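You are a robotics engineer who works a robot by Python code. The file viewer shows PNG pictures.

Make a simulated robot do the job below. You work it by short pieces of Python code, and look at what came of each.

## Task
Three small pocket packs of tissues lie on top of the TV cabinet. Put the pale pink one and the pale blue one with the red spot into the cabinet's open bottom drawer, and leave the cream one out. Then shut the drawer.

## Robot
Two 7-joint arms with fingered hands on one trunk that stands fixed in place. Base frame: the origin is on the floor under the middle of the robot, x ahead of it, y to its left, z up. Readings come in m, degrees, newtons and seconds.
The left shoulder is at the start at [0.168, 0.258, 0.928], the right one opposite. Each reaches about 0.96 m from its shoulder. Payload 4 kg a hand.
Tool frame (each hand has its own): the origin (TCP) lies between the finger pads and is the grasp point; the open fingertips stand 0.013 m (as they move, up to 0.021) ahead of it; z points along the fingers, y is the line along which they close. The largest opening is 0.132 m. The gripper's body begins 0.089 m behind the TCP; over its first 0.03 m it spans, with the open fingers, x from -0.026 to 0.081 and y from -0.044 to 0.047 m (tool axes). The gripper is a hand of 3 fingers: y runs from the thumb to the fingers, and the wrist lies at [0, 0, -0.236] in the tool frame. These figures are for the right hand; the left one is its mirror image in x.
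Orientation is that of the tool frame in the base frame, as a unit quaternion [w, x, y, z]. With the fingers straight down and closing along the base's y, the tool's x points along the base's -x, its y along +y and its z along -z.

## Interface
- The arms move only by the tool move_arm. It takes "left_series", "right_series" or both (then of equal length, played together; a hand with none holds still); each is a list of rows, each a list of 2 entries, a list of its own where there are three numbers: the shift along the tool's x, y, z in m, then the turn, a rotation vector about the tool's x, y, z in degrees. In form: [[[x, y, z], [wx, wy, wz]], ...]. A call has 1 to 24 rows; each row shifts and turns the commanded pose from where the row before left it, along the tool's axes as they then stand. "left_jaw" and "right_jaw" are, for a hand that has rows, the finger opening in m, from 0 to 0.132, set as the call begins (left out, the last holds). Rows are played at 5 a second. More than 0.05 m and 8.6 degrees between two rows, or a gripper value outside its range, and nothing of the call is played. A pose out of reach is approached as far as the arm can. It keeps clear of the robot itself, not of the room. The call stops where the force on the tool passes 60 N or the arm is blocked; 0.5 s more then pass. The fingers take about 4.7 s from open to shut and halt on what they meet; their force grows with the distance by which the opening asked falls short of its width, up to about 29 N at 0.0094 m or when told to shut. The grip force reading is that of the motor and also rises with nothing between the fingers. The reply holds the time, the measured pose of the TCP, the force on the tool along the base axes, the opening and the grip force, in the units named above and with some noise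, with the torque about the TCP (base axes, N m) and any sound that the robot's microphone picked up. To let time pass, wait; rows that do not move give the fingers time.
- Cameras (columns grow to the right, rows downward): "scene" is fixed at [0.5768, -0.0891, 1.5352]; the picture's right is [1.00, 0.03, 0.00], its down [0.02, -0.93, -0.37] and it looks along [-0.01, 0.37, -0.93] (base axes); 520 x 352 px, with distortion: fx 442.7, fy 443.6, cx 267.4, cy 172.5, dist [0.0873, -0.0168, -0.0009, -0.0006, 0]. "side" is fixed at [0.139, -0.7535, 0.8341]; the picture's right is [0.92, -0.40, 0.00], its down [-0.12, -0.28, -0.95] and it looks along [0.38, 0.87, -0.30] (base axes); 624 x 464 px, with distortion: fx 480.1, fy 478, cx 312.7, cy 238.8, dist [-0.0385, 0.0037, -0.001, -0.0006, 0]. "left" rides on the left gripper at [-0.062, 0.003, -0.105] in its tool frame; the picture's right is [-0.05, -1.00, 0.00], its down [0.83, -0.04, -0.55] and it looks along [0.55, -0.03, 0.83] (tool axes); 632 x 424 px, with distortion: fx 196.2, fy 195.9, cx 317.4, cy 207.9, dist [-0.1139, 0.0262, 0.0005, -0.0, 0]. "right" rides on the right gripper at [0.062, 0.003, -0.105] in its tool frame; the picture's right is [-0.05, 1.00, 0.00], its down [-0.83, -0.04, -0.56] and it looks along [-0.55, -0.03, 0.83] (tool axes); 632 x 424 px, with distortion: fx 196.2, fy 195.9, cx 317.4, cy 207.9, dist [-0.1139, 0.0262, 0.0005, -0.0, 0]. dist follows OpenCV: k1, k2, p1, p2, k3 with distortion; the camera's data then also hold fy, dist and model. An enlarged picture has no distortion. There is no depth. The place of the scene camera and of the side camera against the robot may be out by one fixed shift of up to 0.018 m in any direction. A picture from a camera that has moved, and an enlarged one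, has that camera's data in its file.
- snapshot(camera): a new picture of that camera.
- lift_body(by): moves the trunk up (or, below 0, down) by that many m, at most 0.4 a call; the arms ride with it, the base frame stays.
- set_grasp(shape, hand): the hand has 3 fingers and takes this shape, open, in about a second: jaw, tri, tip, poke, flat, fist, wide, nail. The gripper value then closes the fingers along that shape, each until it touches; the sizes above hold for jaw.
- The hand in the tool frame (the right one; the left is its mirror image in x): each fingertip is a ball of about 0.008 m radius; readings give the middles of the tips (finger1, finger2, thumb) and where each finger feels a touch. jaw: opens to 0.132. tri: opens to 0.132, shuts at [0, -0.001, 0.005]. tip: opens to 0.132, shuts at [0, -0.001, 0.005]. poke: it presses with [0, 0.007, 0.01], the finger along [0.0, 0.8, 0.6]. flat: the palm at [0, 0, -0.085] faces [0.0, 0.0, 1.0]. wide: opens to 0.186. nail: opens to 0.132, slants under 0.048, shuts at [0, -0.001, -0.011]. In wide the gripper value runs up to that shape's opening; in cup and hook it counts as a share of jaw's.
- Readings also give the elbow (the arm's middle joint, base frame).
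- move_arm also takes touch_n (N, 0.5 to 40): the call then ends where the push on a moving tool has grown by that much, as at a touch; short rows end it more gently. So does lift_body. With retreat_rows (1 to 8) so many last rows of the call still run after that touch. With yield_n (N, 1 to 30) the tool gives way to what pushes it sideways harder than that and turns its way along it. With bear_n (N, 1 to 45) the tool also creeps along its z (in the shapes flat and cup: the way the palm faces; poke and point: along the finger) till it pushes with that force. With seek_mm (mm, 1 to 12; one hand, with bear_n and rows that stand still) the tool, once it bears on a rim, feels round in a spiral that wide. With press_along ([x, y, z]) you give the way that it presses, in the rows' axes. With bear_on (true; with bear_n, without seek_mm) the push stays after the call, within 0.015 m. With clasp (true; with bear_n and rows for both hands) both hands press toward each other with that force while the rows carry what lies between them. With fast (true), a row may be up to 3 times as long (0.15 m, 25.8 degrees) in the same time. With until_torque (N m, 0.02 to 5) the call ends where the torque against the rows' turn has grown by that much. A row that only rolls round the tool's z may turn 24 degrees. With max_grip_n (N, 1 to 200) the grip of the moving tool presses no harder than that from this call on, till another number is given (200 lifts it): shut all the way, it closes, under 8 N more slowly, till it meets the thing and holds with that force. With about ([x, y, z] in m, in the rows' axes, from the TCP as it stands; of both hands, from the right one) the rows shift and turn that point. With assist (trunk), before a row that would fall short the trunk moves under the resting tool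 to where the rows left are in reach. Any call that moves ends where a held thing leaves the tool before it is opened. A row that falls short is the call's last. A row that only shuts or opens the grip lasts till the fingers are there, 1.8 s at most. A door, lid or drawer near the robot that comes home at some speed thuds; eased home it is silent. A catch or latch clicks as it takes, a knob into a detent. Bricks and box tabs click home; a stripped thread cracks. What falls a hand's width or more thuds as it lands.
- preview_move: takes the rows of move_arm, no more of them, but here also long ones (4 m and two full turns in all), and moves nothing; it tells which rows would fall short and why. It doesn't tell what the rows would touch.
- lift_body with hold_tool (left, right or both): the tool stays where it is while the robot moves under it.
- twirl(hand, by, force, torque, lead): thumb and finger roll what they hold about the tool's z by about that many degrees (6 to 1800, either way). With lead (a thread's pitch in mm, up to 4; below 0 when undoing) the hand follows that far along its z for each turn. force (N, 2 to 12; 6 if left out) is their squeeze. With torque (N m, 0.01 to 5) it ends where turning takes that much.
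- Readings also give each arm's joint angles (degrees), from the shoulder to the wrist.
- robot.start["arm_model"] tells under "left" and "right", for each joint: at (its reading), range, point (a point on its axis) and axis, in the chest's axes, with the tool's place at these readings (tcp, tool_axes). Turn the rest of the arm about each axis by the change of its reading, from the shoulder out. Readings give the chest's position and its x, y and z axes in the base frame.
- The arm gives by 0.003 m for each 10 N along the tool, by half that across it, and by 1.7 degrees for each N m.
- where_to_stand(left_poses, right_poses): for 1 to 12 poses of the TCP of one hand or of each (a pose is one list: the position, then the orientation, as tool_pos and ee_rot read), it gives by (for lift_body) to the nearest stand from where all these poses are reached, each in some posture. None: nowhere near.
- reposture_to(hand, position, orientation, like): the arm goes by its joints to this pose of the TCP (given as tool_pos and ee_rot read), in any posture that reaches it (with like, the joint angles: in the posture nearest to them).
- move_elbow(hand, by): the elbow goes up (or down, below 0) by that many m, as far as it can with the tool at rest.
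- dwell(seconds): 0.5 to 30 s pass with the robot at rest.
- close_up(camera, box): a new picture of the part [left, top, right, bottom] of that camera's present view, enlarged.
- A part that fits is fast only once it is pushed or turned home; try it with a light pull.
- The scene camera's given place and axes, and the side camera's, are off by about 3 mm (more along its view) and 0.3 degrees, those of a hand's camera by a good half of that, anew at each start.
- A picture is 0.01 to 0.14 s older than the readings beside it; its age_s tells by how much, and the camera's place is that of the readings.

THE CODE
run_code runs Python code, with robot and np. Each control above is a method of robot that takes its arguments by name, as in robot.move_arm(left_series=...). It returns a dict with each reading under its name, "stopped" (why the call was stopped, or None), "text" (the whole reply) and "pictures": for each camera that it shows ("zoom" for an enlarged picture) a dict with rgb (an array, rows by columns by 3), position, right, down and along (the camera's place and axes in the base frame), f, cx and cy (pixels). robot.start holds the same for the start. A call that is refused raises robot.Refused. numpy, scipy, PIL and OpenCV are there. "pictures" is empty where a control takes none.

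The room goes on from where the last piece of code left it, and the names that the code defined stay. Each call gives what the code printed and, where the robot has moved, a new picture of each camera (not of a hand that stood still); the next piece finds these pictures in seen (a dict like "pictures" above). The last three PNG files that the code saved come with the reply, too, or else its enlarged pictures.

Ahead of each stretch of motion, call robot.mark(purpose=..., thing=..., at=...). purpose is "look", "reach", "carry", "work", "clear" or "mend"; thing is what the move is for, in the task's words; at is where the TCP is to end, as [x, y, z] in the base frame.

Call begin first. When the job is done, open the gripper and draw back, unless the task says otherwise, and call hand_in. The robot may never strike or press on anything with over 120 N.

Request:
begin()

```text
The code runs in /workdir/runs/start0.
time_s: 0.0
left_tool_pos: [0.3822, 0.4296, 0.8665]
left_ee_rot: [-0.001, 0.0, 1.0, -0.001]
left_wrist_force: [-0.2, 0.8, 0.6]
left_ft_torque: [-0.03, 0.02, 0.01]
left_gripper_width: 0.1319
left_grasp_force: 0.1
left_shape: jaw
left_fingertips: [[-0.0123, 0.0741, 0.0054], [0.0112, 0.0741, 0.0052], [0.0006, -0.0752, 0.0043]]
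left_joint angles: [-56.8, 71.2, 117.8, 127.4, -70.6, 115.4, -67.3]
left_elbow: [0.0858, 0.5893, 0.935]
right_tool_pos: [0.6477, -0.0476, 0.8674]
right_ee_rot: [-0.001, 0.001, 1.0, -0.001]
right_wrist_force: [0.3, 0.4, -0.8]
right_ft_torque: [0.0, -0.02, 0.0]
right_gripper_width: 0.1317
right_grasp_force: 0.1
right_shape: jaw
right_fingertips: [[0.0123, 0.0742, 0.0045], [-0.0112, 0.0741, 0.0047], [-0.0004, -0.0757, 0.0035]]
right_joint angles: [119.7, 22.9, -64.1, 102.2, 96.3, -115.3, -9.3]
right_elbow: [0.4924, -0.3623, 0.9467]
trunk travel left (down, up): [-0.014, 0.448]
chest position: [0.1392, 0.002, 0.9451]
chest axes: [[0.8715, -0.0004, -0.4904], [-0.0004, 1.0, -0.0016], [0.4904, 0.0016, 0.8715]]
at 0 s; pictures: scene, right, left, side
```

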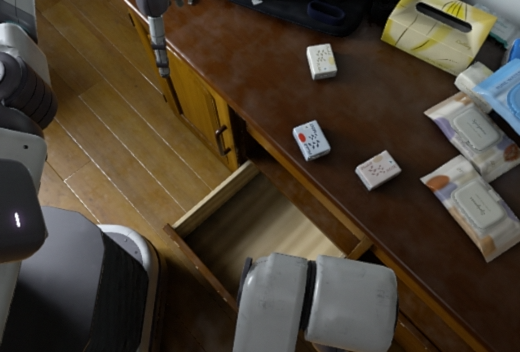

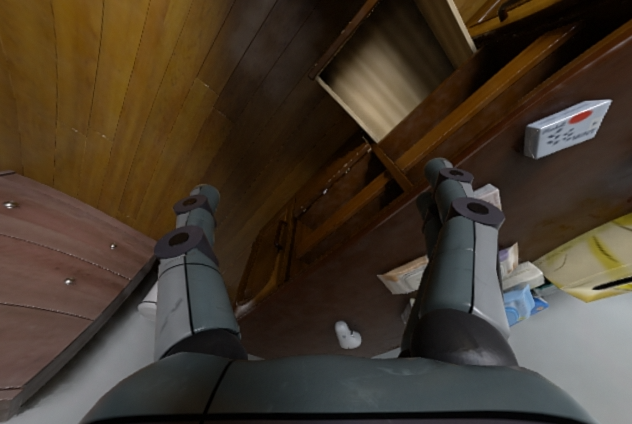

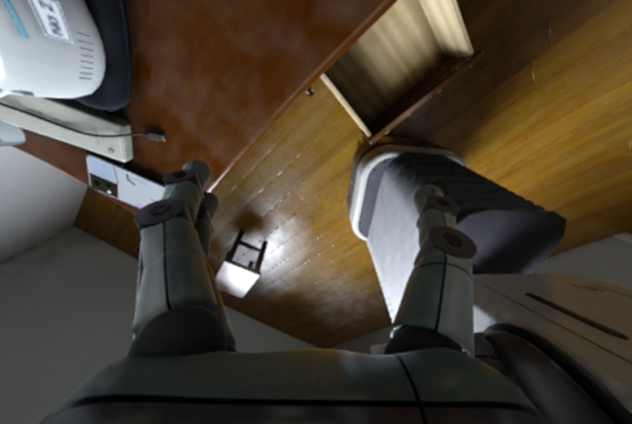

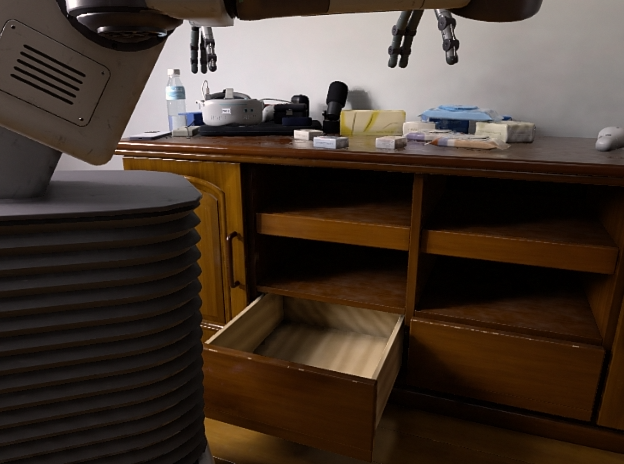

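```python
from PIL import Image
print(robot.start.keys())
for k,p in robot.start['pictures'].items():
    print(k, {a:b for a,b in p.items() if a!='rgb'})
print(robot.start['arm_model'])
z1=robot.close_up(camera='scene',box=[280,30,420,200])
print(z1['text'])
print({a:b for a,b in z1['pictures']['zoom'].items() if a!='rgb'}, z1['pictures']['zoom']['rgb'].shape)
z2=robot.close_up(camera='side',box=[280,105,420,185])
```

```text
dict_keys(['stopped', 'text', 'time_s', 'left_tool_pos', 'left_ee_rot', 'left_wrist_force', 'left_ft_torque', 'left_gripper_width', 'left_grasp_force', 'left_shape', 'left_fingertips', 'left_joint angles', 'left_elbow', 'right_tool_pos', 'right_ee_rot', 'right_wrist_force', 'right_ft_torque', 'right_gripper_width', 'right_grasp_force', 'right_shape', 'right_fingertips', 'right_joint angles', 'right_elbow', 'trunk travel left (down, up)', 'chest position', 'chest axes', 'pictures', 'arm_model'])
scene {'position': array([ 0.5768, -0.0891,  1.5352]), 'right': array([0.9997, 0.0263, 0.    ]), 'down': array([ 0.0245, -0.9298, -0.3673]), 'along': array([-0.0097,  0.3672, -0.9301]), 'f': 442.7, 'cx': 267.4, 'cy': 172.5, 'fy': 443.6, 'dist': array([ 0.0873, -0.0168, -0.0009, -0.0006,  0.    ]), 'model': 'radial', 'age_s': 0.102}
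right {'position': array([ 0.5856, -0.044 ,  0.9734]), 'right': array([ 0.0491,  0.9988, -0.0013]), 'down': array([ 0.8312, -0.0401,  0.5545]), 'along': array([ 0.5538, -0.0283, -0.8322]), 'f': 196.2, 'cx': 317.4, 'cy': 207.9, 'fy': 195.9, 'dist': array([-0.1139,  0.0262,  0.0005, -0.    ,  0.    ]), 'model': 'radial', 'age_s': 0.097}
left {'position': array([0.4428, 0.4323, 0.97  ]), 'right': array([ 5.240e-02, -9.986e-01,  7.000e-04]), 'down': array([-0.83  , -0.0432,  0.5561]), 'along': array([-0.5553, -0.0298, -0.8311]), 'f': 196.2, 'cx': 317.4, 'cy': 207.9, 'fy': 195.9, 'dist': array([-0.1139,  0.0262,  0.0005, -0.    ,  0.    ]), 'model': 'radial', 'age_s': 0.099}
side {'position': array([ 0.139 , -0.7535,  0.8341]), 'right': array([ 0.916 , -0.4013,  0.    ]), 'down': array([-0.1221, -0.2788, -0.9525]), 'along': array([ 0.3822,  0.8725, -0.3044]), 'f': 480.1, 'cx': 312.7, 'cy': 238.8, 'fy': 478.0, 'dist': array([-0.0385,  0.0037, -0.001 , -0.0006,  0.    ]), 'model': 'radial', 'age_s': 0.119}
{'left': {'at': [-56.78, 71.16, 117.79, 127.44, -70.65, 115.37, -67.34], 'range': [[-66.0, 170.0], [-23.0, 147.0], [-147.0, 147.0], [2.0, 144.0], [-164.0, 164.0], [-115.0, 115.0], [-172.0, 172.0]], 'point': [[0.0341, 0.1832, -0.0008], [0.034, 0.2567, -0.0007], [0.0065, 0.3531, -0.0188], [-0.0438, 0.5871, -0.0341], [0.019, 0.5747, 0.0712], [0.1272, 0.4261, 0.2573], [0.1544, 0.4263, 0.2095]], 'axis': [[0.0008, -1.0, -0.0014], [0.5529, 0.0016, -0.8333], [0.2699, -0.9464, 0.1773], [0.8567, 0.152, -0.4929], [-0.5131, 0.3492, -0.7841], [0.3338, 0.9228, 0.1924], [-0.4947, -0.0023, 0.8691]], 'slides': [False, False, False, False, False, False, False], 'tcp': [0.2441, 0.4267, 0.0518], 'tool_axes': [[-0.8691, 0.0001, -0.4947], [-0.0011, 1.0, 0.002], [0.4947, 0.0023, -0.8691]]}, 'right':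 {'at': [119.72, 22.94, -64.11, 102.18, 96.33, -115.33, -9.26], 'range': [[-66.0, 170.0], [-23.0, 147.0], [-147.0, 147.0], [2.0, 144.0], [-164.0, 164.0], [-115.0, 115.0], [-172.0, 172.0]], 'point': [[0.0344, -0.1861, -0.0013], [0.0344, -0.2597, -0.0014], [0.1157, -0.2994, 0.0455], [0.3078, -0.366, 0.1726], [0.3227, -0.2663, 0.2435], [0.3568, -0.051, 0.3879], [0.384, -0.0509, 0.3401]], 'axis': [[0.0008, -1.0, -0.0014], [0.501, 0.0016, -0.8654], [0.7973, -0.3899, 0.4608], [-0.5977, -0.4035, 0.6928], [-0.086, 0.8914, 0.4449], [0.8581, -0.1607, 0.4877], [0.4944, 0.0015, -0.8693]], 'slides': [False, False, False, False, False, False, False], 'tcp': [0.4737, -0.0506, 0.1825], 'tool_axes': [[-0.8693, -0.0003, -0.4944], [-0.001, 1.0, 0.0012], [0.4944, 0.0015, -0.8693]]}}
2.10 times; it has an f, cx and cy of its own
{'position': array([ 0.5768, -0.0891,  1.5352]), 'right': array([0.9997, 0.0263, 0.    ]), 'down': array([ 0.0245, -0.9298, -0.3673]), 'along': array([-0.0097,  0.3672, -0.9301]), 'f': 929.0, 'cx': 88.2, 'cy': 295.5, 'age_s': 0.102} (353, 520, 3)
at 0 s; pictures: 002_zoom.png, 003_zoom.png
```

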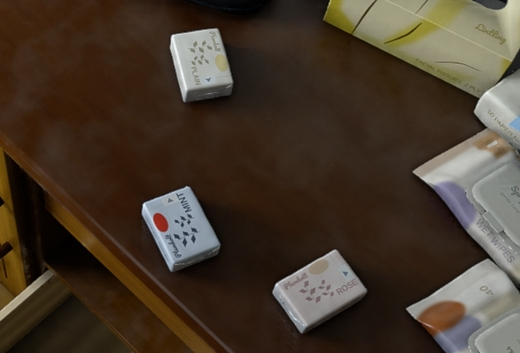

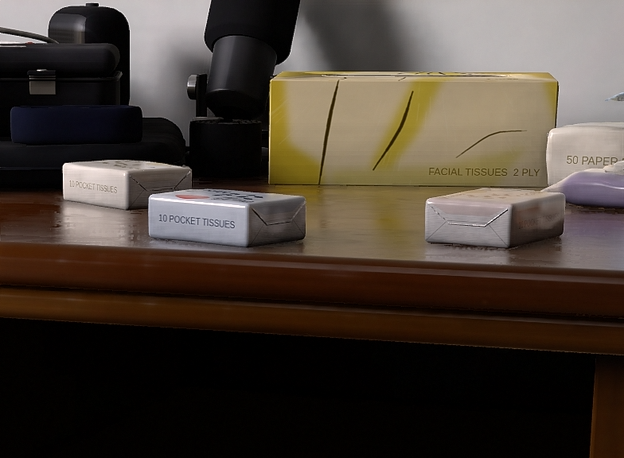

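```python
import cv2
from scipy.spatial.transform import Rotation as Rot
def ray(p,u,v):
    fx=p['f']; fy=p.get('fy',fx)
    if 'dist' in p and p['dist'] is not None:
        K=np.array([[fx,0,p['cx']],[0,fy,p['cy']],[0,0,1.]])
        q=cv2.undistortPointsIter(np.array([[[u,v]]],float),K,np.array(p['dist'],float),None,None,(cv2.TERM_CRITERIA_COUNT|cv2.TERM_CRITERIA_EPS,100,1e-9))[0,0]
    else:
        q=np.array([(u-p['cx'])/fx,(v-p['cy'])/fy])
    d=np.array(p['right'])*q[0]+np.array(p['down'])*q[1]+np.array(p['along'])
    return np.array(p['position'],float), d/np.linalg.norm(d)
def proj(p,X):
    d=np.array(X,float)-np.array(p['position'])
    x,y,z=d@np.array(p['right']),d@np.array(p['down']),d@np.array(p['along'])
    x/=z;y/=z
    fx=p['f']; fy=p.get('fy',fx)
    if 'dist' in p and p['dist'] is not None:
        k1,k2,p1,p2,k3=p['dist'];r2=x*x+y*y
        s=1+k1*r2+k2*r2**2+k3*r2**3
        x,y=x*s+2*p1*x*y+p2*(r2+2*x*x),y*s+p1*(r2+2*y*y)+2*p2*x*y
    return np.array([fx*x+p['cx'],fy*y+p['cy']])
def tri(*rays):
    A=np.zeros((3,3));b=np.zeros(3)
    for o,d in rays:
        M=np.eye(3)-np.outer(d,d);A+=M;b+=M@o
    X=np.linalg.solve(A,b)
    return X,[float(np.linalg.norm(np.cross(X-o,d))) for o,d in rays]
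def onz(p,u,v,z):
    o,d=ray(p,u,v);return o+d*(z-o[2])/d[2]
np.set_printoptions(precision=4,suppress=True)
def cu(cam,box,name=None,scale=2):
    z=robot.close_up(camera=cam,box=box)['pictures']['zoom']
    if name:
        im=Image.fromarray(z['rgb']); im.resize((im.width*scale,im.height*scale),Image.LANCZOS).save(name)
    return z
sb=cu('scene',[272,112,352,168],'sb.png')
sp=cu('scene',[338,142,418,198],'sp.png')
db=cu('side',[305,115,415,175],'db.png')
for z in (sb,sp,db): print(z['rgb'].shape,z['f'],z['cx'],z['cy'])
```

```text
(353, 520, 3) 2803.2 -21.8 381.2
(353, 520, 3) 2803.2 -435.8 192.1
(458, 624, 3) 2712.7 43.4 762.8
at 0 s; pictures: sb.png, sp.png, db.png
```

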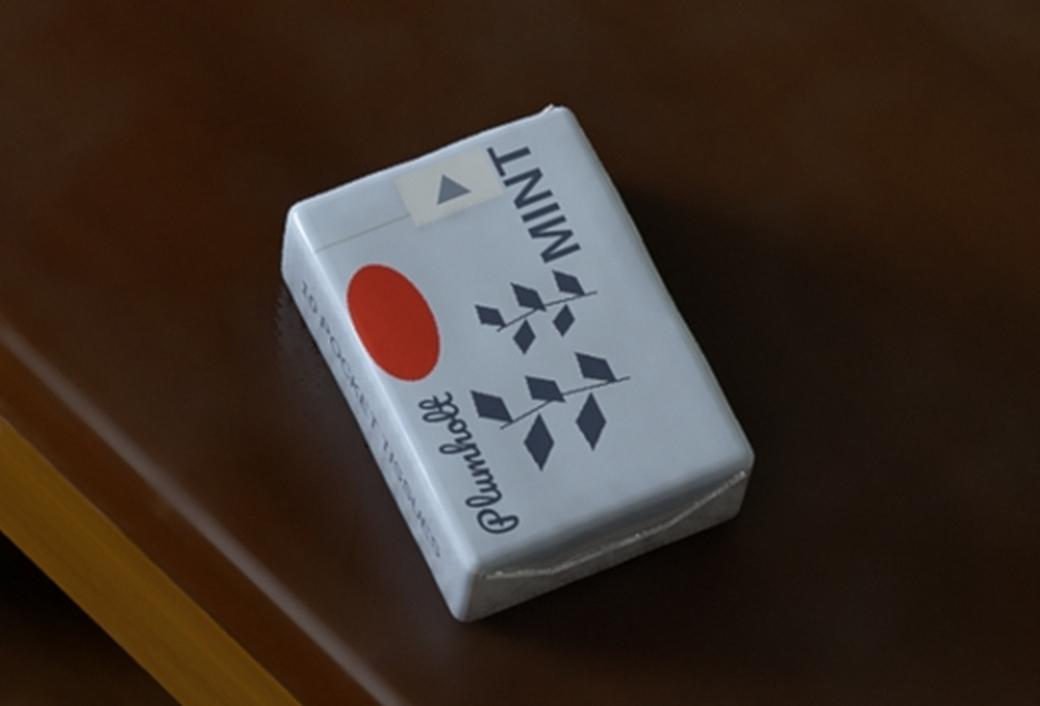

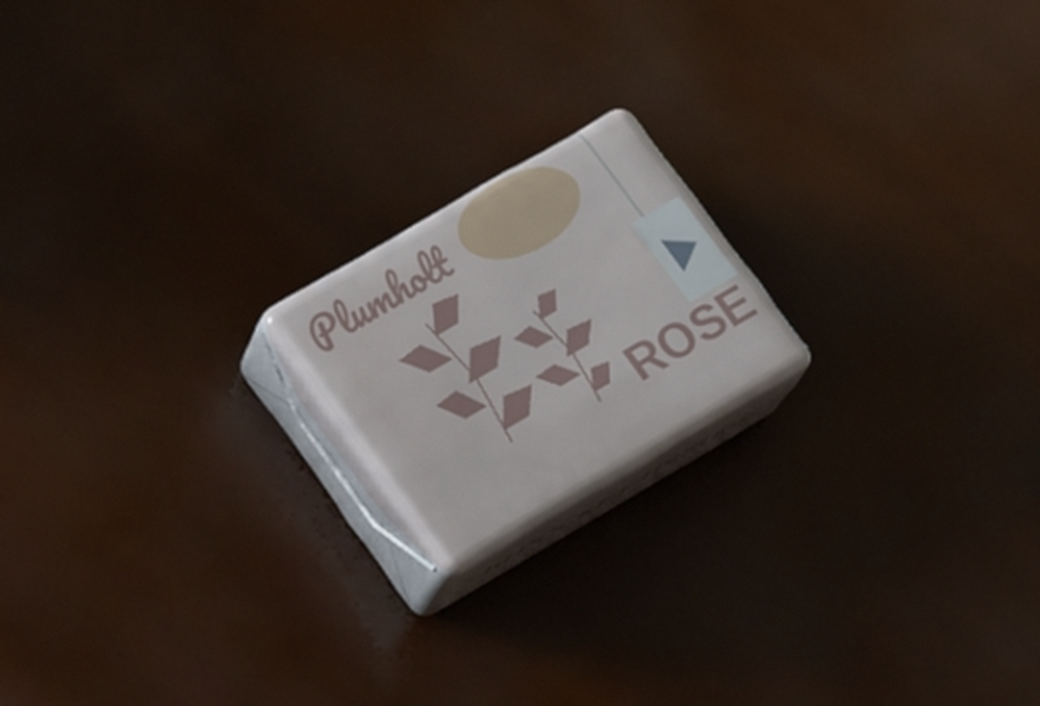

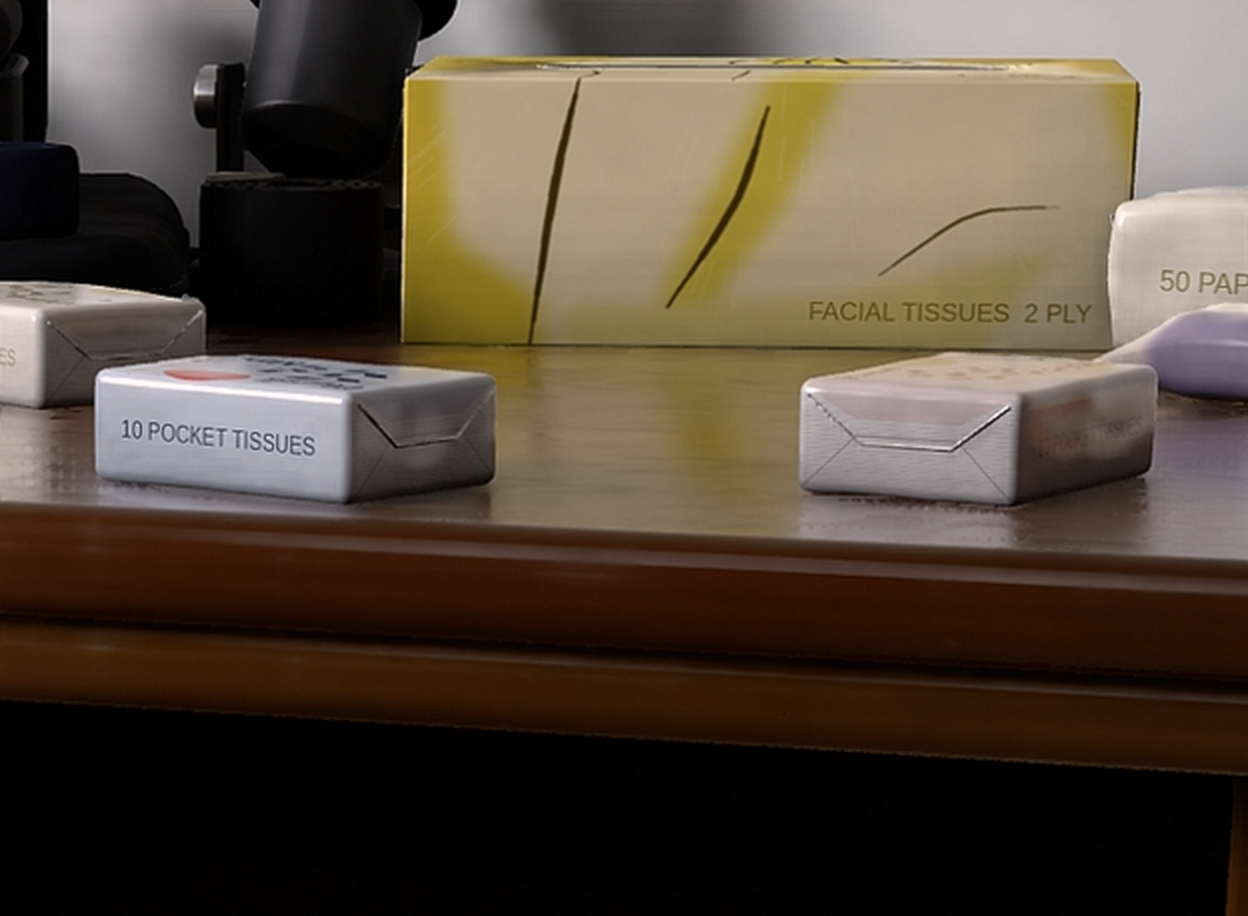

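```python
def R2(p,u,v,s=2): return ray(p,(u+.5)/s-.5,(v+.5)/s-.5)
print('blue')
for n,a,b in [('top near',(472,570),(349,397)),('bot near',(462,622),(347,503)),('top left',(291,208),(97,372)),('bot left',(281,275),(97,478)),('top right',(754,455),(494,375)),('bot right',(739,512),(494,481))]:
    print(n,*tri(R2(sb,*a),R2(db,*b)))
print('pink')
for n,a,b in [('top near',(446,570),(1017,396)),('bot near',(421,616),(1014,504)),('top left',(268,312),(802,384)),('bot left',(240,366),(801,490)),('top right',(811,351),(1156,367))]:
    print(n,*tri(R2(sp,*a),R2(db,*b)))
rb=cu('right',[510,85,625,170],'rb.png')
sd=cu('scene',[150,140,400,340],'sd.png')
dd=cu('side',[190,260,430,464],'dd.png')
```

```text
blue
top near [0.6484 0.2708 0.7145] [0.0013276543501824186, 0.0013276543501823754]
bot near [0.6485 0.2711 0.6927] [0.0014252421494019554, 0.0014252421494019636]
top left [0.6192 0.3345 0.7149] [0.0012697805557630043, 0.0012697805557629106]
bot left [0.6188 0.3334 0.6925] [0.0012743426266950287, 0.0012743426266947488]
top right [0.6936 0.292  0.7152] [0.0015371403339435516, 0.0015371403339433775]
bot right [0.6941 0.292  0.6928] [0.0014960424502340258, 0.0014960424502339213]
pink
top near [0.772  0.2099 0.7155] [0.0015984789930161584, 0.001598478993016495]
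bot near [0.7729 0.2101 0.6934] [0.0016553014556107467, 0.001655301455610844]
top left [0.7465 0.2527 0.7149] [0.0017020787772923224, 0.0017020787772923601]
bot left [0.7465 0.2521 0.6928] [0.0013082217045843562, 0.0013082217045842068]
top right [0.8319 0.2479 0.7156] [0.0014096960484033547, 0.0014096960484035967]
at 0 s; pictures: rb.png, sd.png, dd.png
```

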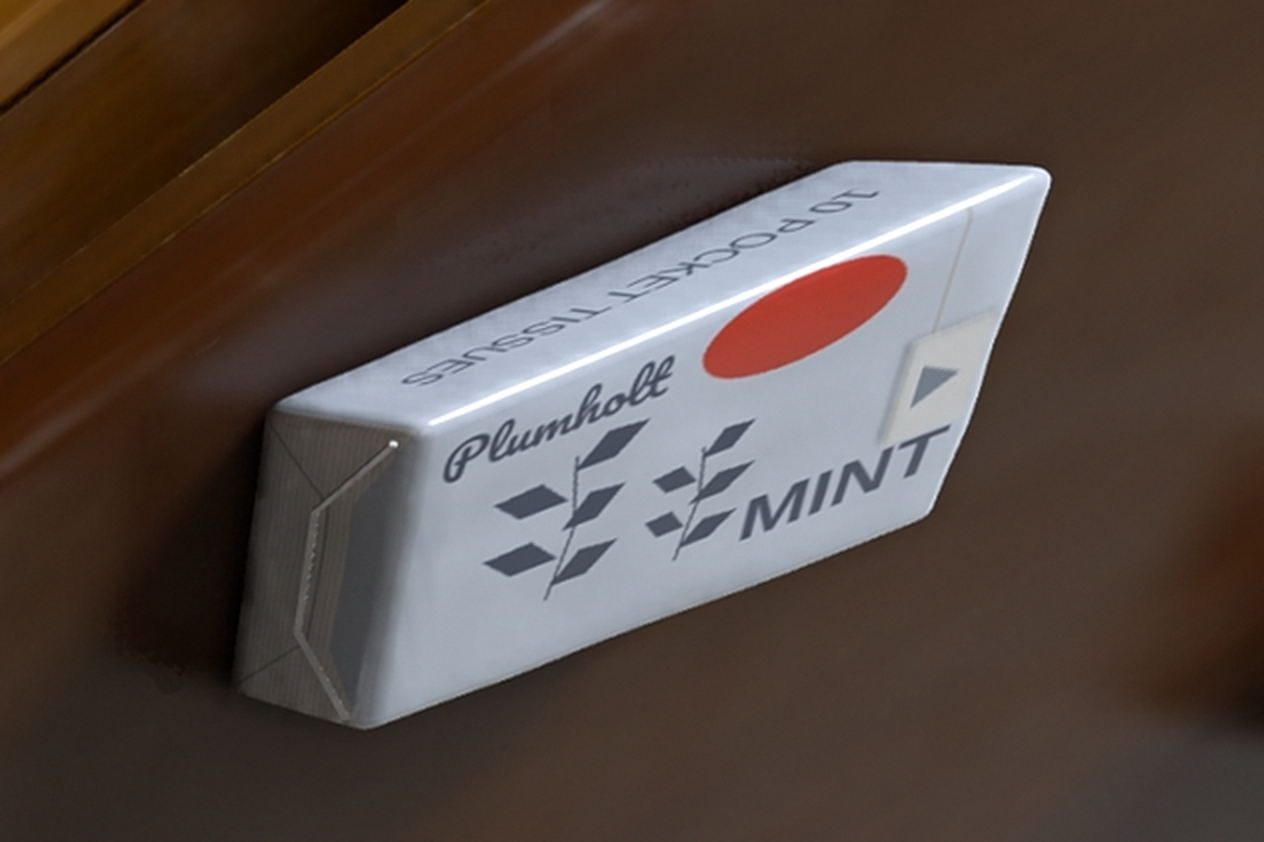

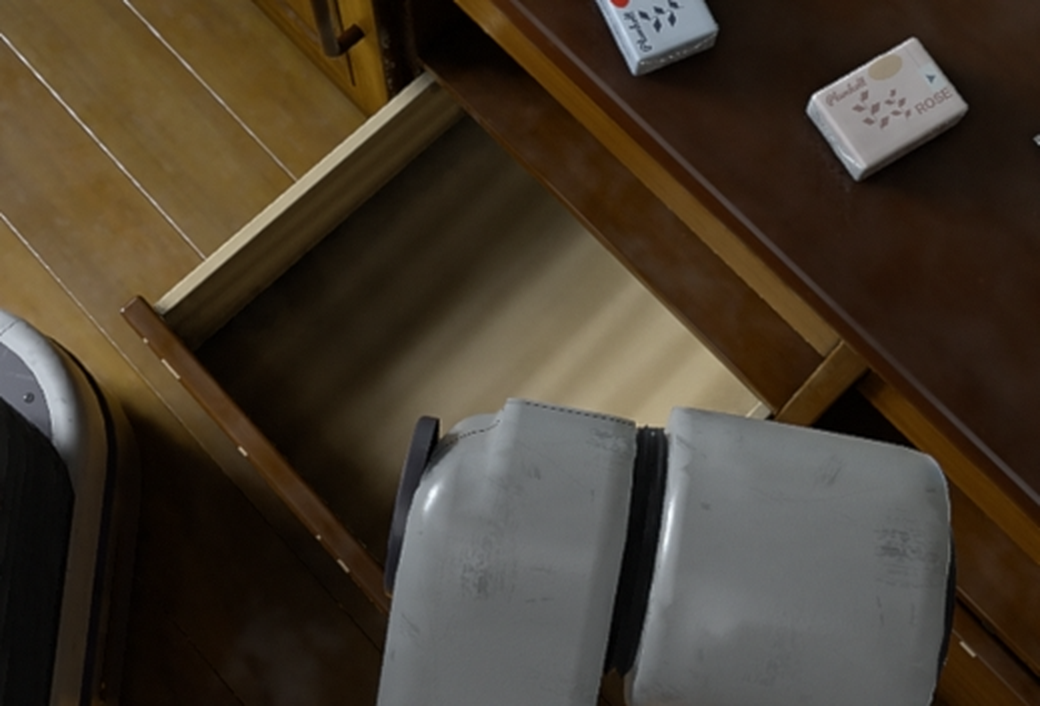

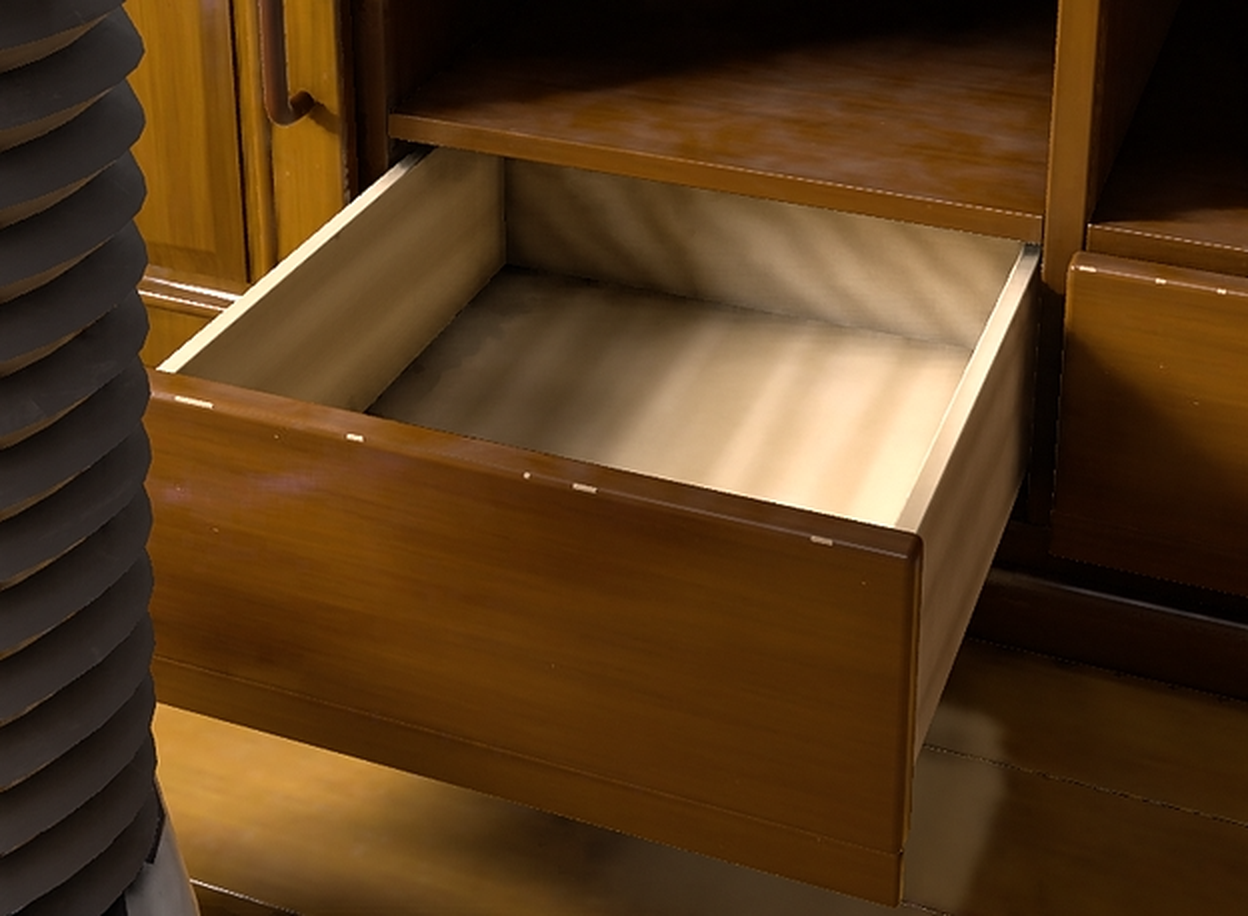

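```python
for n,a,b in [('chip1',(171,369),(194,402)),('chip2',(243,452),(355,437)),('chip3',(319,537),(527,475)),('chip4',(344,567),(585,488)),
              ('left side front top',(160,308),(167,371)),('shelf left top',(418,57),(390,114)),('shelf right top',(776,410),(1043,216)),('handle',(357,33),(304,102))]:
    print(n,*tri(R2(sd,*a),R2(dd,*b)))
# blue corners by hand camera
for n,X,b in [('top near',[0.6484,0.2708,0.7145],(424,430)),('bot near',[0.6485,0.2711,0.6927],(272,407)),('top left',[0.6192,0.3345,0.7149],(1048,172)),('bot left',[0.6188,0.3334,0.6925],(845,161)),('top right',[0.6936,0.292,0.7152],(367,728)),('bot right',[0.6941,0.292,0.6928],(234,690))]:
    o,d=R2(rb,*b); X=np.array(X); e=(o+d*((X-o)@d))-X
    print(n,e,d)
f1=cu('side',[375,0,475,75],'f1.png')
f2=cu('side',[160,10,260,85],'f2.png')
f3=cu('scene',[120,10,210,90],'f3.png')
```

```text
chip1 [0.3102 0.1815 0.2805] [0.0005362895089035871, 0.0005362895089034957]
chip2 [0.3737 0.1169 0.2816] [0.0005587853091550658, 0.0005587853091551078]
chip3 [0.4378 0.0536 0.2814] [0.0005355744600772824, 0.0005355744600772798]
chip4 [0.4584 0.0318 0.282 ] [0.0007695148536712841, 0.0007695148536712105]
left side front top [0.3008 0.2304 0.2755] [0.005390592573941657, 0.005390592573941599]
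shelf left top [0.4971 0.4534 0.2954] [0.000802150463570491, 0.0008021504635705451]
shelf right top [0.7916 0.1575 0.2984] [9.011152478161231e-05, 9.011152478155727e-05]
handle [0.4452 0.4693 0.3064] [0.00035944484768284384, 0.00035944484768285766]
top near [-0.0058 -0.0033 -0.0052] [ 0.1383  0.7554 -0.6405]
bot near [-0.0057 -0.0036 -0.0051] [ 0.1341  0.7302 -0.6699]
top left [-0.005  -0.0042 -0.0065] [ 0.0622  0.8146 -0.5766]
bot left [-0.0052 -0.0035 -0.0051] [ 0.0594  0.7928 -0.6065]
top right [-0.0064 -0.0035 -0.0069] [ 0.2323  0.7606 -0.6063]
bot right [-0.0065 -0.0031 -0.0059] [ 0.2262  0.7382 -0.6355]
at 0 s; pictures: f1.png, f2.png, f3.png
```

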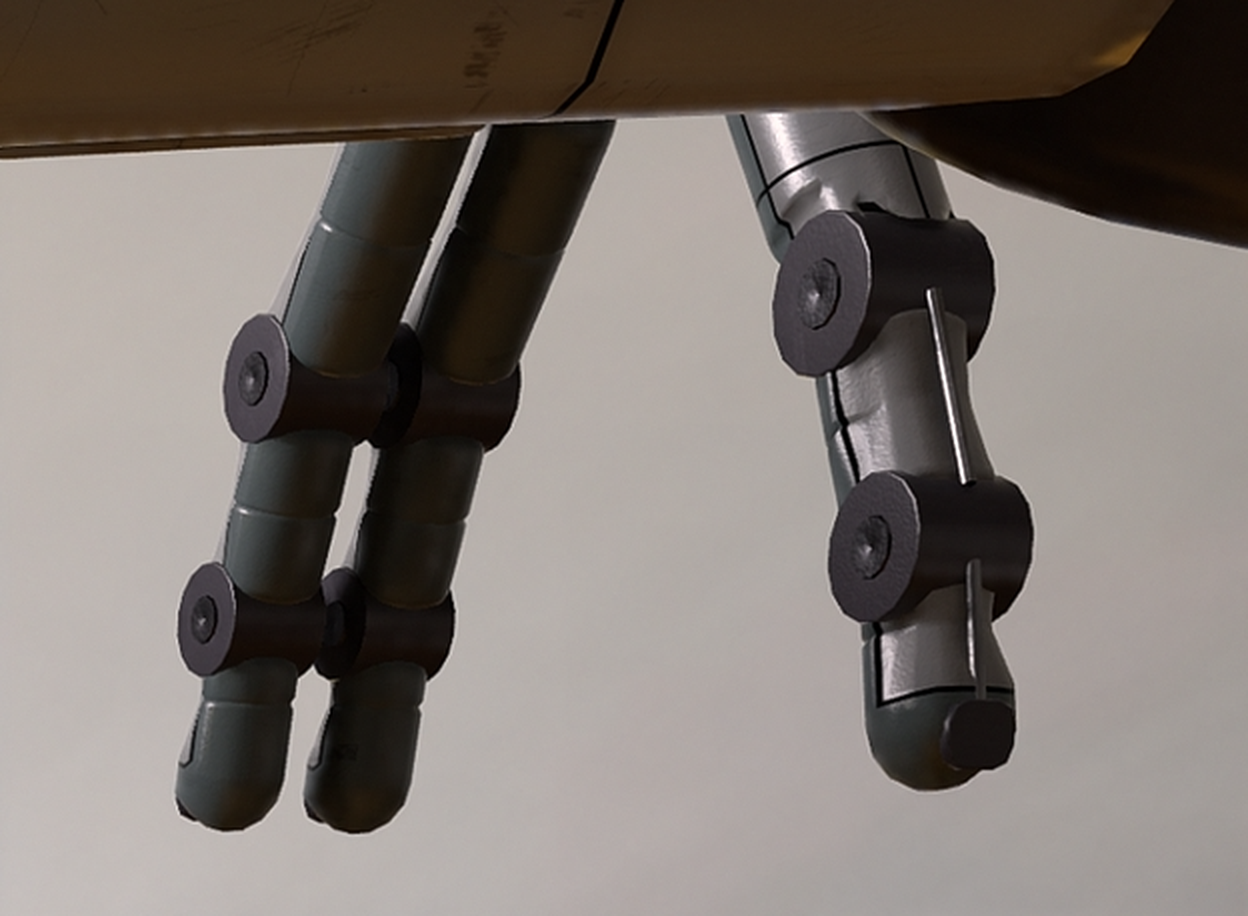

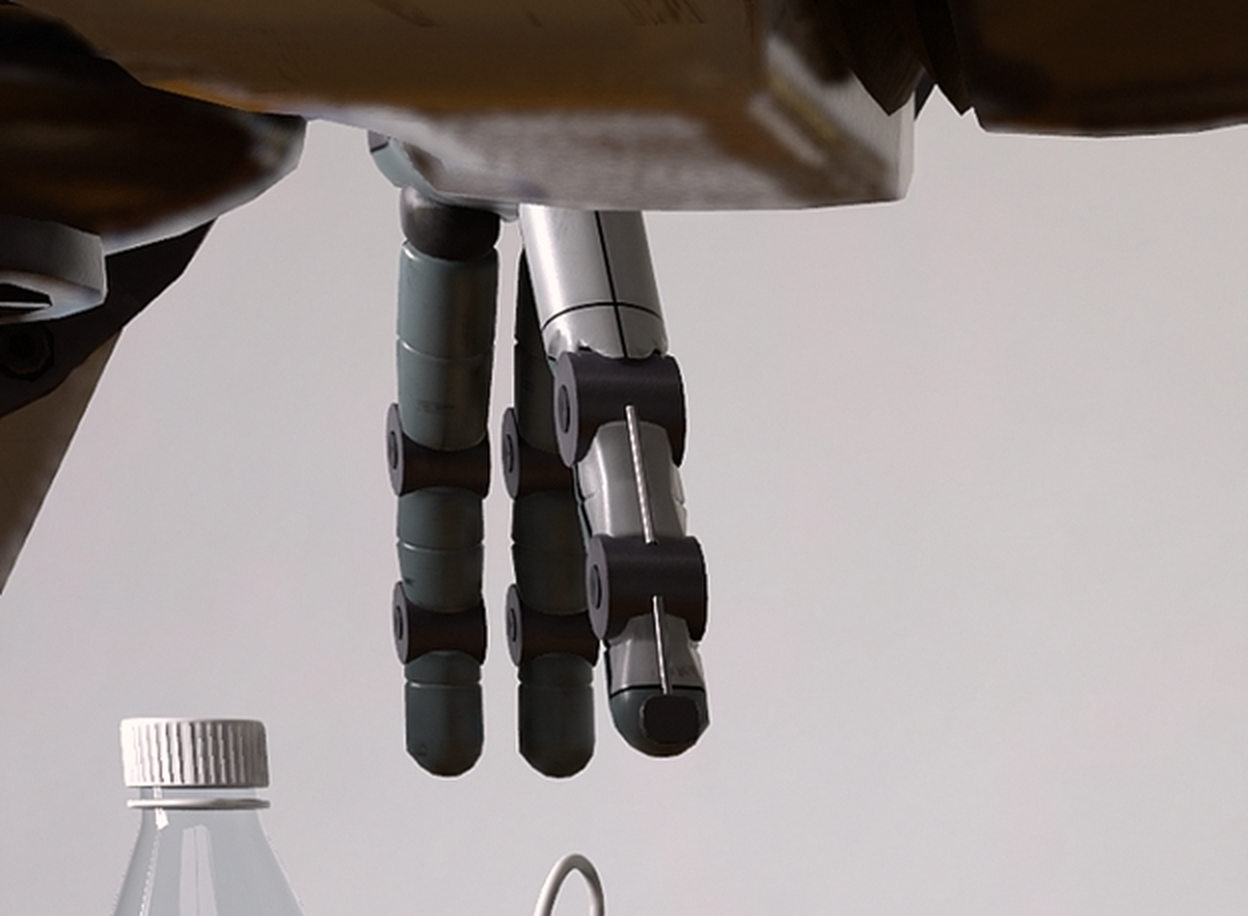

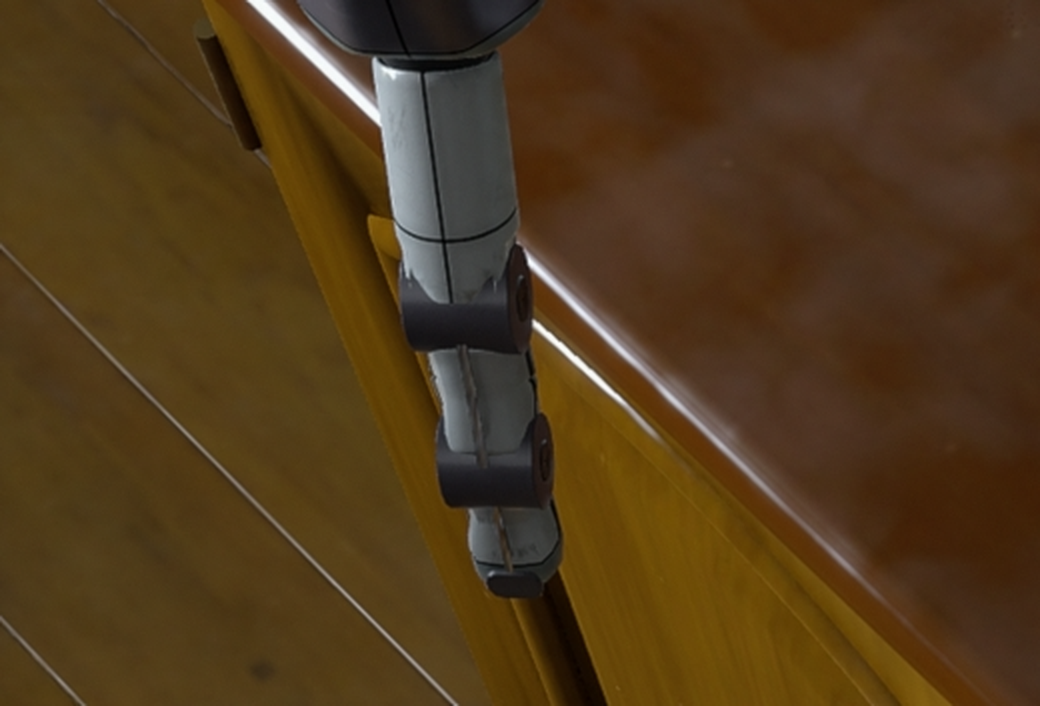

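```python
def Q(q): return Rot.from_quat([q[1],q[2],q[3],q[0]])
def toq(R): 
    x,y,z,w=R.as_quat(); return [w,x,y,z]
S=robot.start
def tips(r,h): return np.array(r[h+'_tool_pos'])+Q(r[h+'_ee_rot']).apply(np.array(r[h+'_fingertips']))
tr=tips(S,'right');tl=tips(S,'left');print(tr,tl)
obs=[(f1,(229,779),tr[0]),(f1,(357,781),tr[1]),(f1,(936,721),tr[2]),(f2,(443,738),tl[1]),(f2,(556,739),tl[0]),(f2,(660,709),tl[2]),(f3,(516,550),tl[2])]
A=np.zeros((3,3));b=np.zeros(3)
for p,uv,X in obs:
    o,d=R2(p,*uv); e=X-(o+d*((X-o)@d)); print(e,d)
    M=np.eye(3)-np.outer(d,d); w=3 if p is f3 else 1
    A+=w*M;b+=w*M@(X-o)
print('shift',np.linalg.solve(A,b))
rd=cu('right',[290,0,510,160],'rd.png')
ld=cu('left',[295,0,510,160],'ld.png')
dw=cu('side',[100,100,624,464],'dw.png')
```

```text
[[ 0.6355  0.0266  0.8628]
 [ 0.659   0.0265  0.8625]
 [ 0.6479 -0.1233  0.8641]] [[0.3945 0.5037 0.8609]
 [0.371  0.5037 0.8612]
 [0.3816 0.3544 0.8624]]
[-0.001   0.0012 -0.0113] [0.5378 0.842  0.0432]
[-0.0005  0.0009 -0.0117] [0.5551 0.8307 0.0428]
[ 0.0002  0.0006 -0.0113] [0.6277 0.7768 0.0509]
[-0.0012  0.0006 -0.0117] [0.1824 0.9828 0.0303]
[-0.0009  0.0006 -0.012 ] [0.1998 0.9794 0.0303]
[-0.0027  0.001  -0.0114] [0.2162 0.9757 0.035 ]
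[-0.0022 -0.0054 -0.003 ] [-0.2328  0.5414 -0.8079]
shift [-0.0028 -0.0011 -0.0113]
at 0 s; pictures: rd.png, ld.png, dw.png
```

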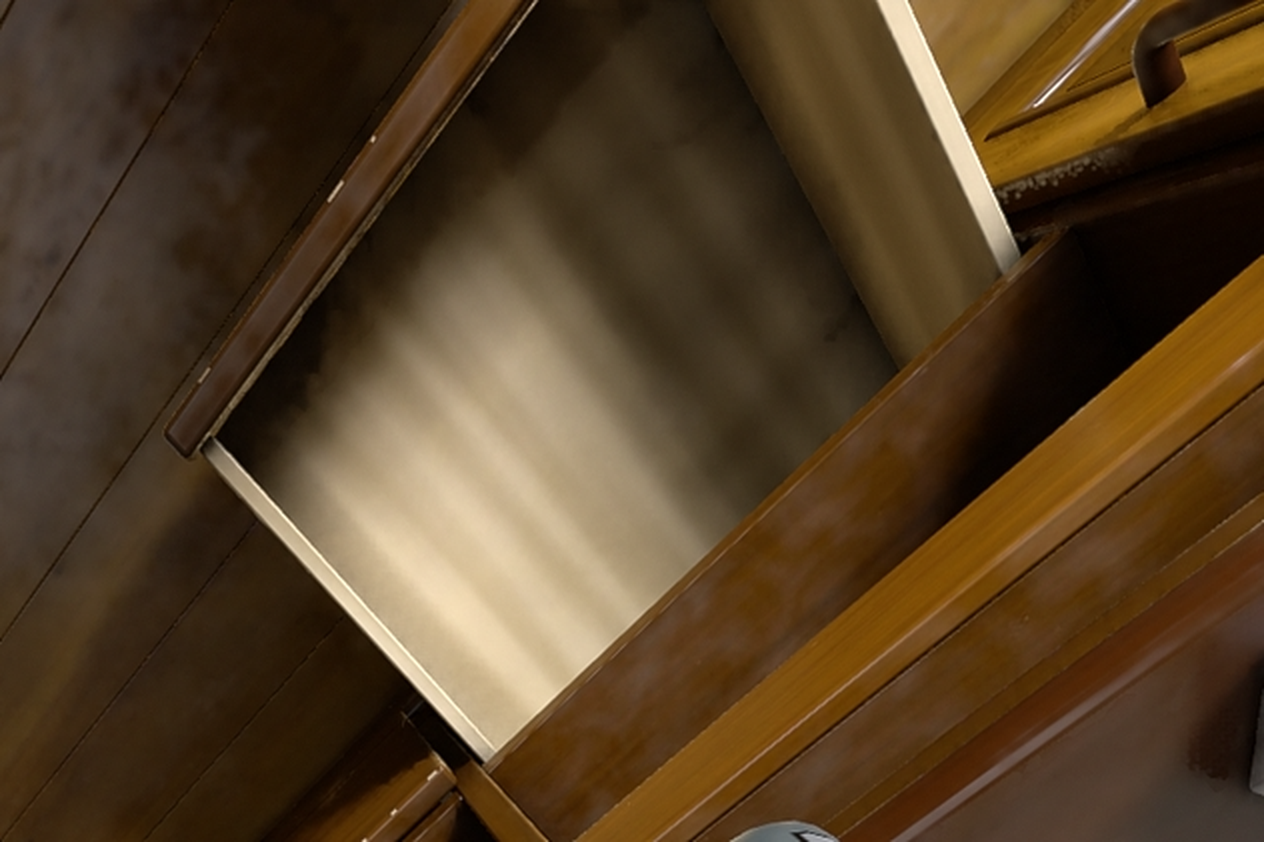

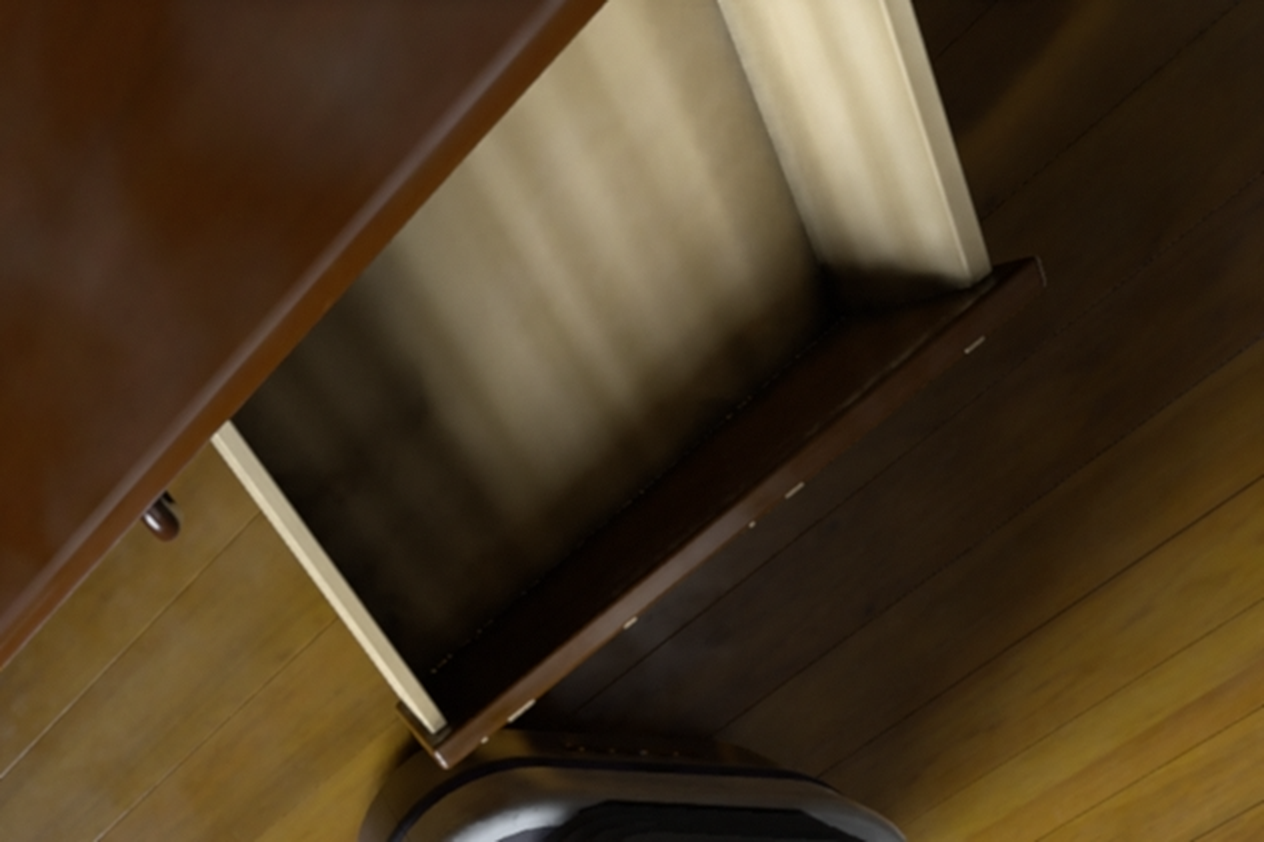

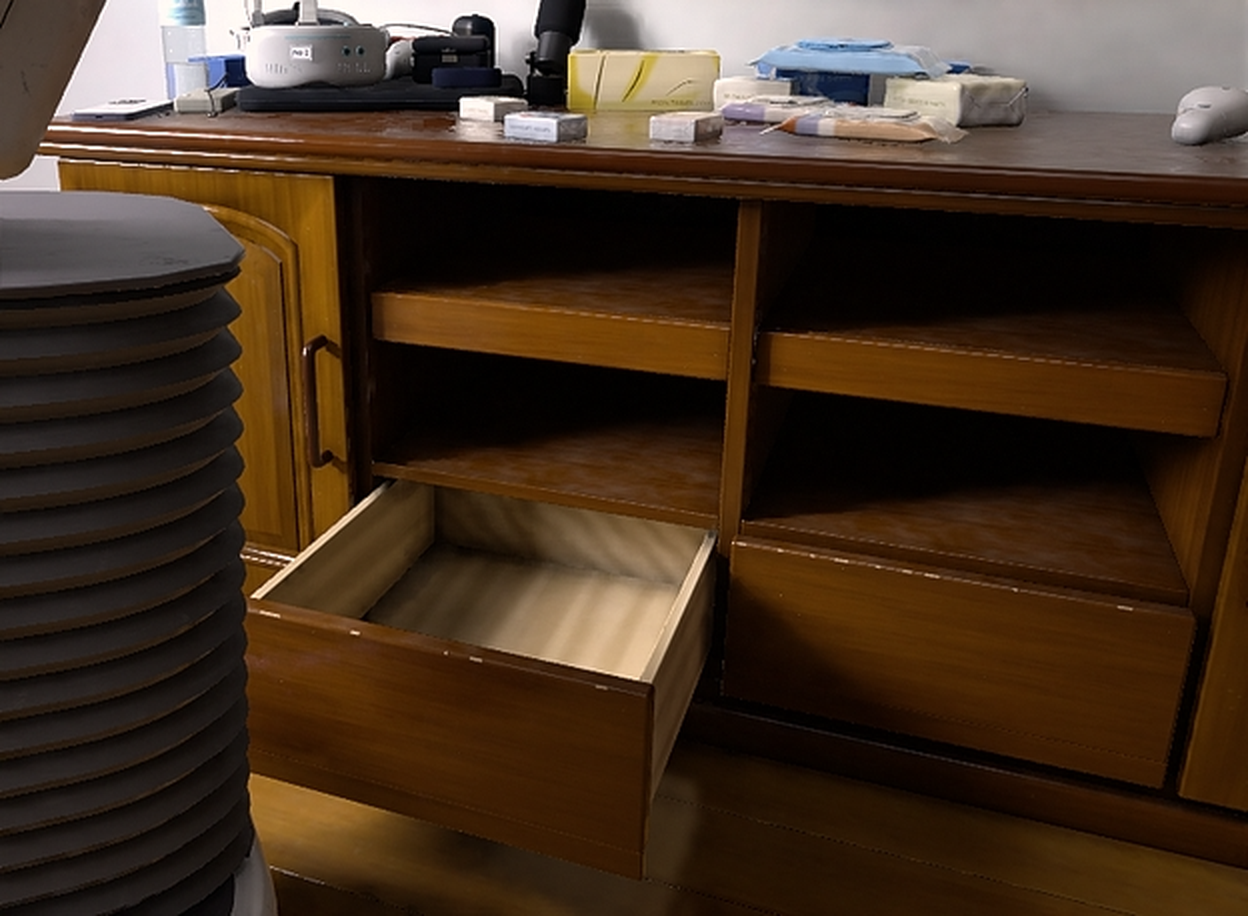

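```python
SH=np.array([-0.0035,-0.0005,-0.0108])
def RF(p,u,v,s=2):
    o,d=R2(p,u,v,s); return o+SH,d
ang=np.radians(44.8)
N=np.array([np.cos(ang),np.sin(ang),0]);T=np.array([np.sin(ang),-np.cos(ang),0]);Z=np.array([0,0,1.])
def cab(X): return np.array([X@T,X@N,X[2]])
def W(t,n,z): return T*t+N*n+Z*z
def show(n,*rs):
    X,e=tri(*rs);print(n,X,'cab',cab(X),np.round(e,4));return X
show('chip1',RF(sd,171,369),RF(dd,194,402),R2(ld,521,711))
show('chip2',RF(sd,243,452),RF(dd,355,437),R2(ld,630,623))
show('chip3',RF(sd,319,537),RF(dd,527,475),R2(ld,752,524),R2(rd,373,139))
show('chip4',RF(sd,344,567),RF(dd,585,488),R2(ld,794,490),R2(rd,336,191))
show('chip4 hands',R2(ld,794,490),R2(rd,336,191))
show('chip5',RF(dd,822,541),R2(ld,974,345),R2(rd,204,375))
show('front right outer corner',RF(dd,912,558),R2(ld,1046,284),R2(rd,165,434))
show('front left outer corner',RF(sd,122,312),R2(ld,446,769))
show('shelf right',RF(sd,776,410),RF(dd,1043,216),R2(rd,488,773))
show('shelf left',RF(sd,418,57),RF(dd,390,114),R2(rd,1066,229))
show('right side front top',RF(dd,905,527),R2(ld,981,275),R2(rd,208,447))
def onplane(r,nv,c):
    o,d=r;return o+d*(c-o@nv)/(d@nv)
# floor line at left wall: scene (465,115)-(195,350) ; side (505,264)-(365,410); right cam (707,0)-(900,368)
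def plane(r1,r2):
    n=np.cross(r1[1],r2[1]);n/=np.linalg.norm(n);return n,n@r1[0]
pl=plane(RF(sd,465,115),RF(sd,195,350))
for uv in [(505,264),(365,410)]: print('floor left',cab(onplane(RF(dd,*uv),*pl)))
pl=plane(R2(rd,707,0),R2(rd,900,368))
for uv in [(505,264),(365,410)]: print('floor left',cab(onplane(RF(dd,*uv),*pl)))
# top edge
for uv in [(505,0),(1040,505)]: print('top edge hl',cab(onplane(RF(sd,*uv),Z,0.681)))
for uv in [(492,0),(1040,537)]: print('top edge outer',cab(onplane(RF(sd,*uv),Z,0.665)))
show('closed drawer chip',RF(sd,967,648),RF(dw,890,569))
show('closed drawer chip',R2(rd,434,776),RF(dd,1087,269))
show('closed drawer chip',R2(rd,394,813),RF(dd,1161,282))
```

```text
chip1 [0.3062 0.1803 0.2705] cab [0.0878 0.3444 0.2705] [0.0012 0.0002 0.001 ]
chip2 [0.3697 0.1167 0.2705] cab [0.1777 0.3446 0.2705] [0.001  0.0003 0.001 ]
chip3 [0.4336 0.0537 0.2705] cab [0.2674 0.3455 0.2705] [0.0015 0.0004 0.0006 0.0013]
chip4 [0.4542 0.0329 0.2703] cab [0.2967 0.3454 0.2703] [0.0022 0.0006 0.0009 0.0018]
chip4 hands [0.4533 0.0342 0.2714] cab [0.2952 0.3458 0.2714] [0.0002 0.0002]
chip5 [ 0.534  -0.0466  0.2698] cab [0.4094 0.3461 0.2698] [0.0014 0.0008 0.0007]
front right outer corner [ 0.5636 -0.0739  0.2703] cab [0.4496 0.3479 0.2703] [0.0014 0.0004 0.0012]
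front left outer corner [0.2606 0.227  0.2683] cab [0.0225 0.3449 0.2683] [0.0016 0.0016]
shelf right [0.788  0.1578 0.2874] cab [0.4433 0.6703 0.2874] [0.0008 0.0005 0.0012]
shelf left [0.4932 0.4529 0.285 ] cab [0.0262 0.6691 0.285 ] [0.0013 0.0004 0.0009]
right side front top [ 0.5723 -0.0439  0.2612] cab [0.4344 0.3752 0.2612] [0.0074 0.0068 0.0027]
floor left [0.0448 0.795  0.1216]
floor left [0.044  0.5888 0.119 ]
floor left [0.0343 0.817  0.109 ]
floor left [0.0332 0.6076 0.106 ]
top edge hl [0.1761 0.6275 0.681 ]
top edge hl [0.5801 0.6301 0.681 ]
top edge outer [0.1652 0.6272 0.665 ]
top edge outer [0.5929 0.6226 0.665 ]
closed drawer chip [ 0.909  -0.0035  0.2789] cab [0.643  0.6426 0.2789] [0.0204 0.0204]
closed drawer chip [0.7934 0.1213 0.27  ] cab [0.473  0.6485 0.27  ] [0.0007 0.0007]
closed drawer chip [0.8215 0.0917 0.2702] cab [0.5138 0.6475 0.2702] [0.0007 0.0007]
at 0 s; pictures: none, as the robot has not moved
```

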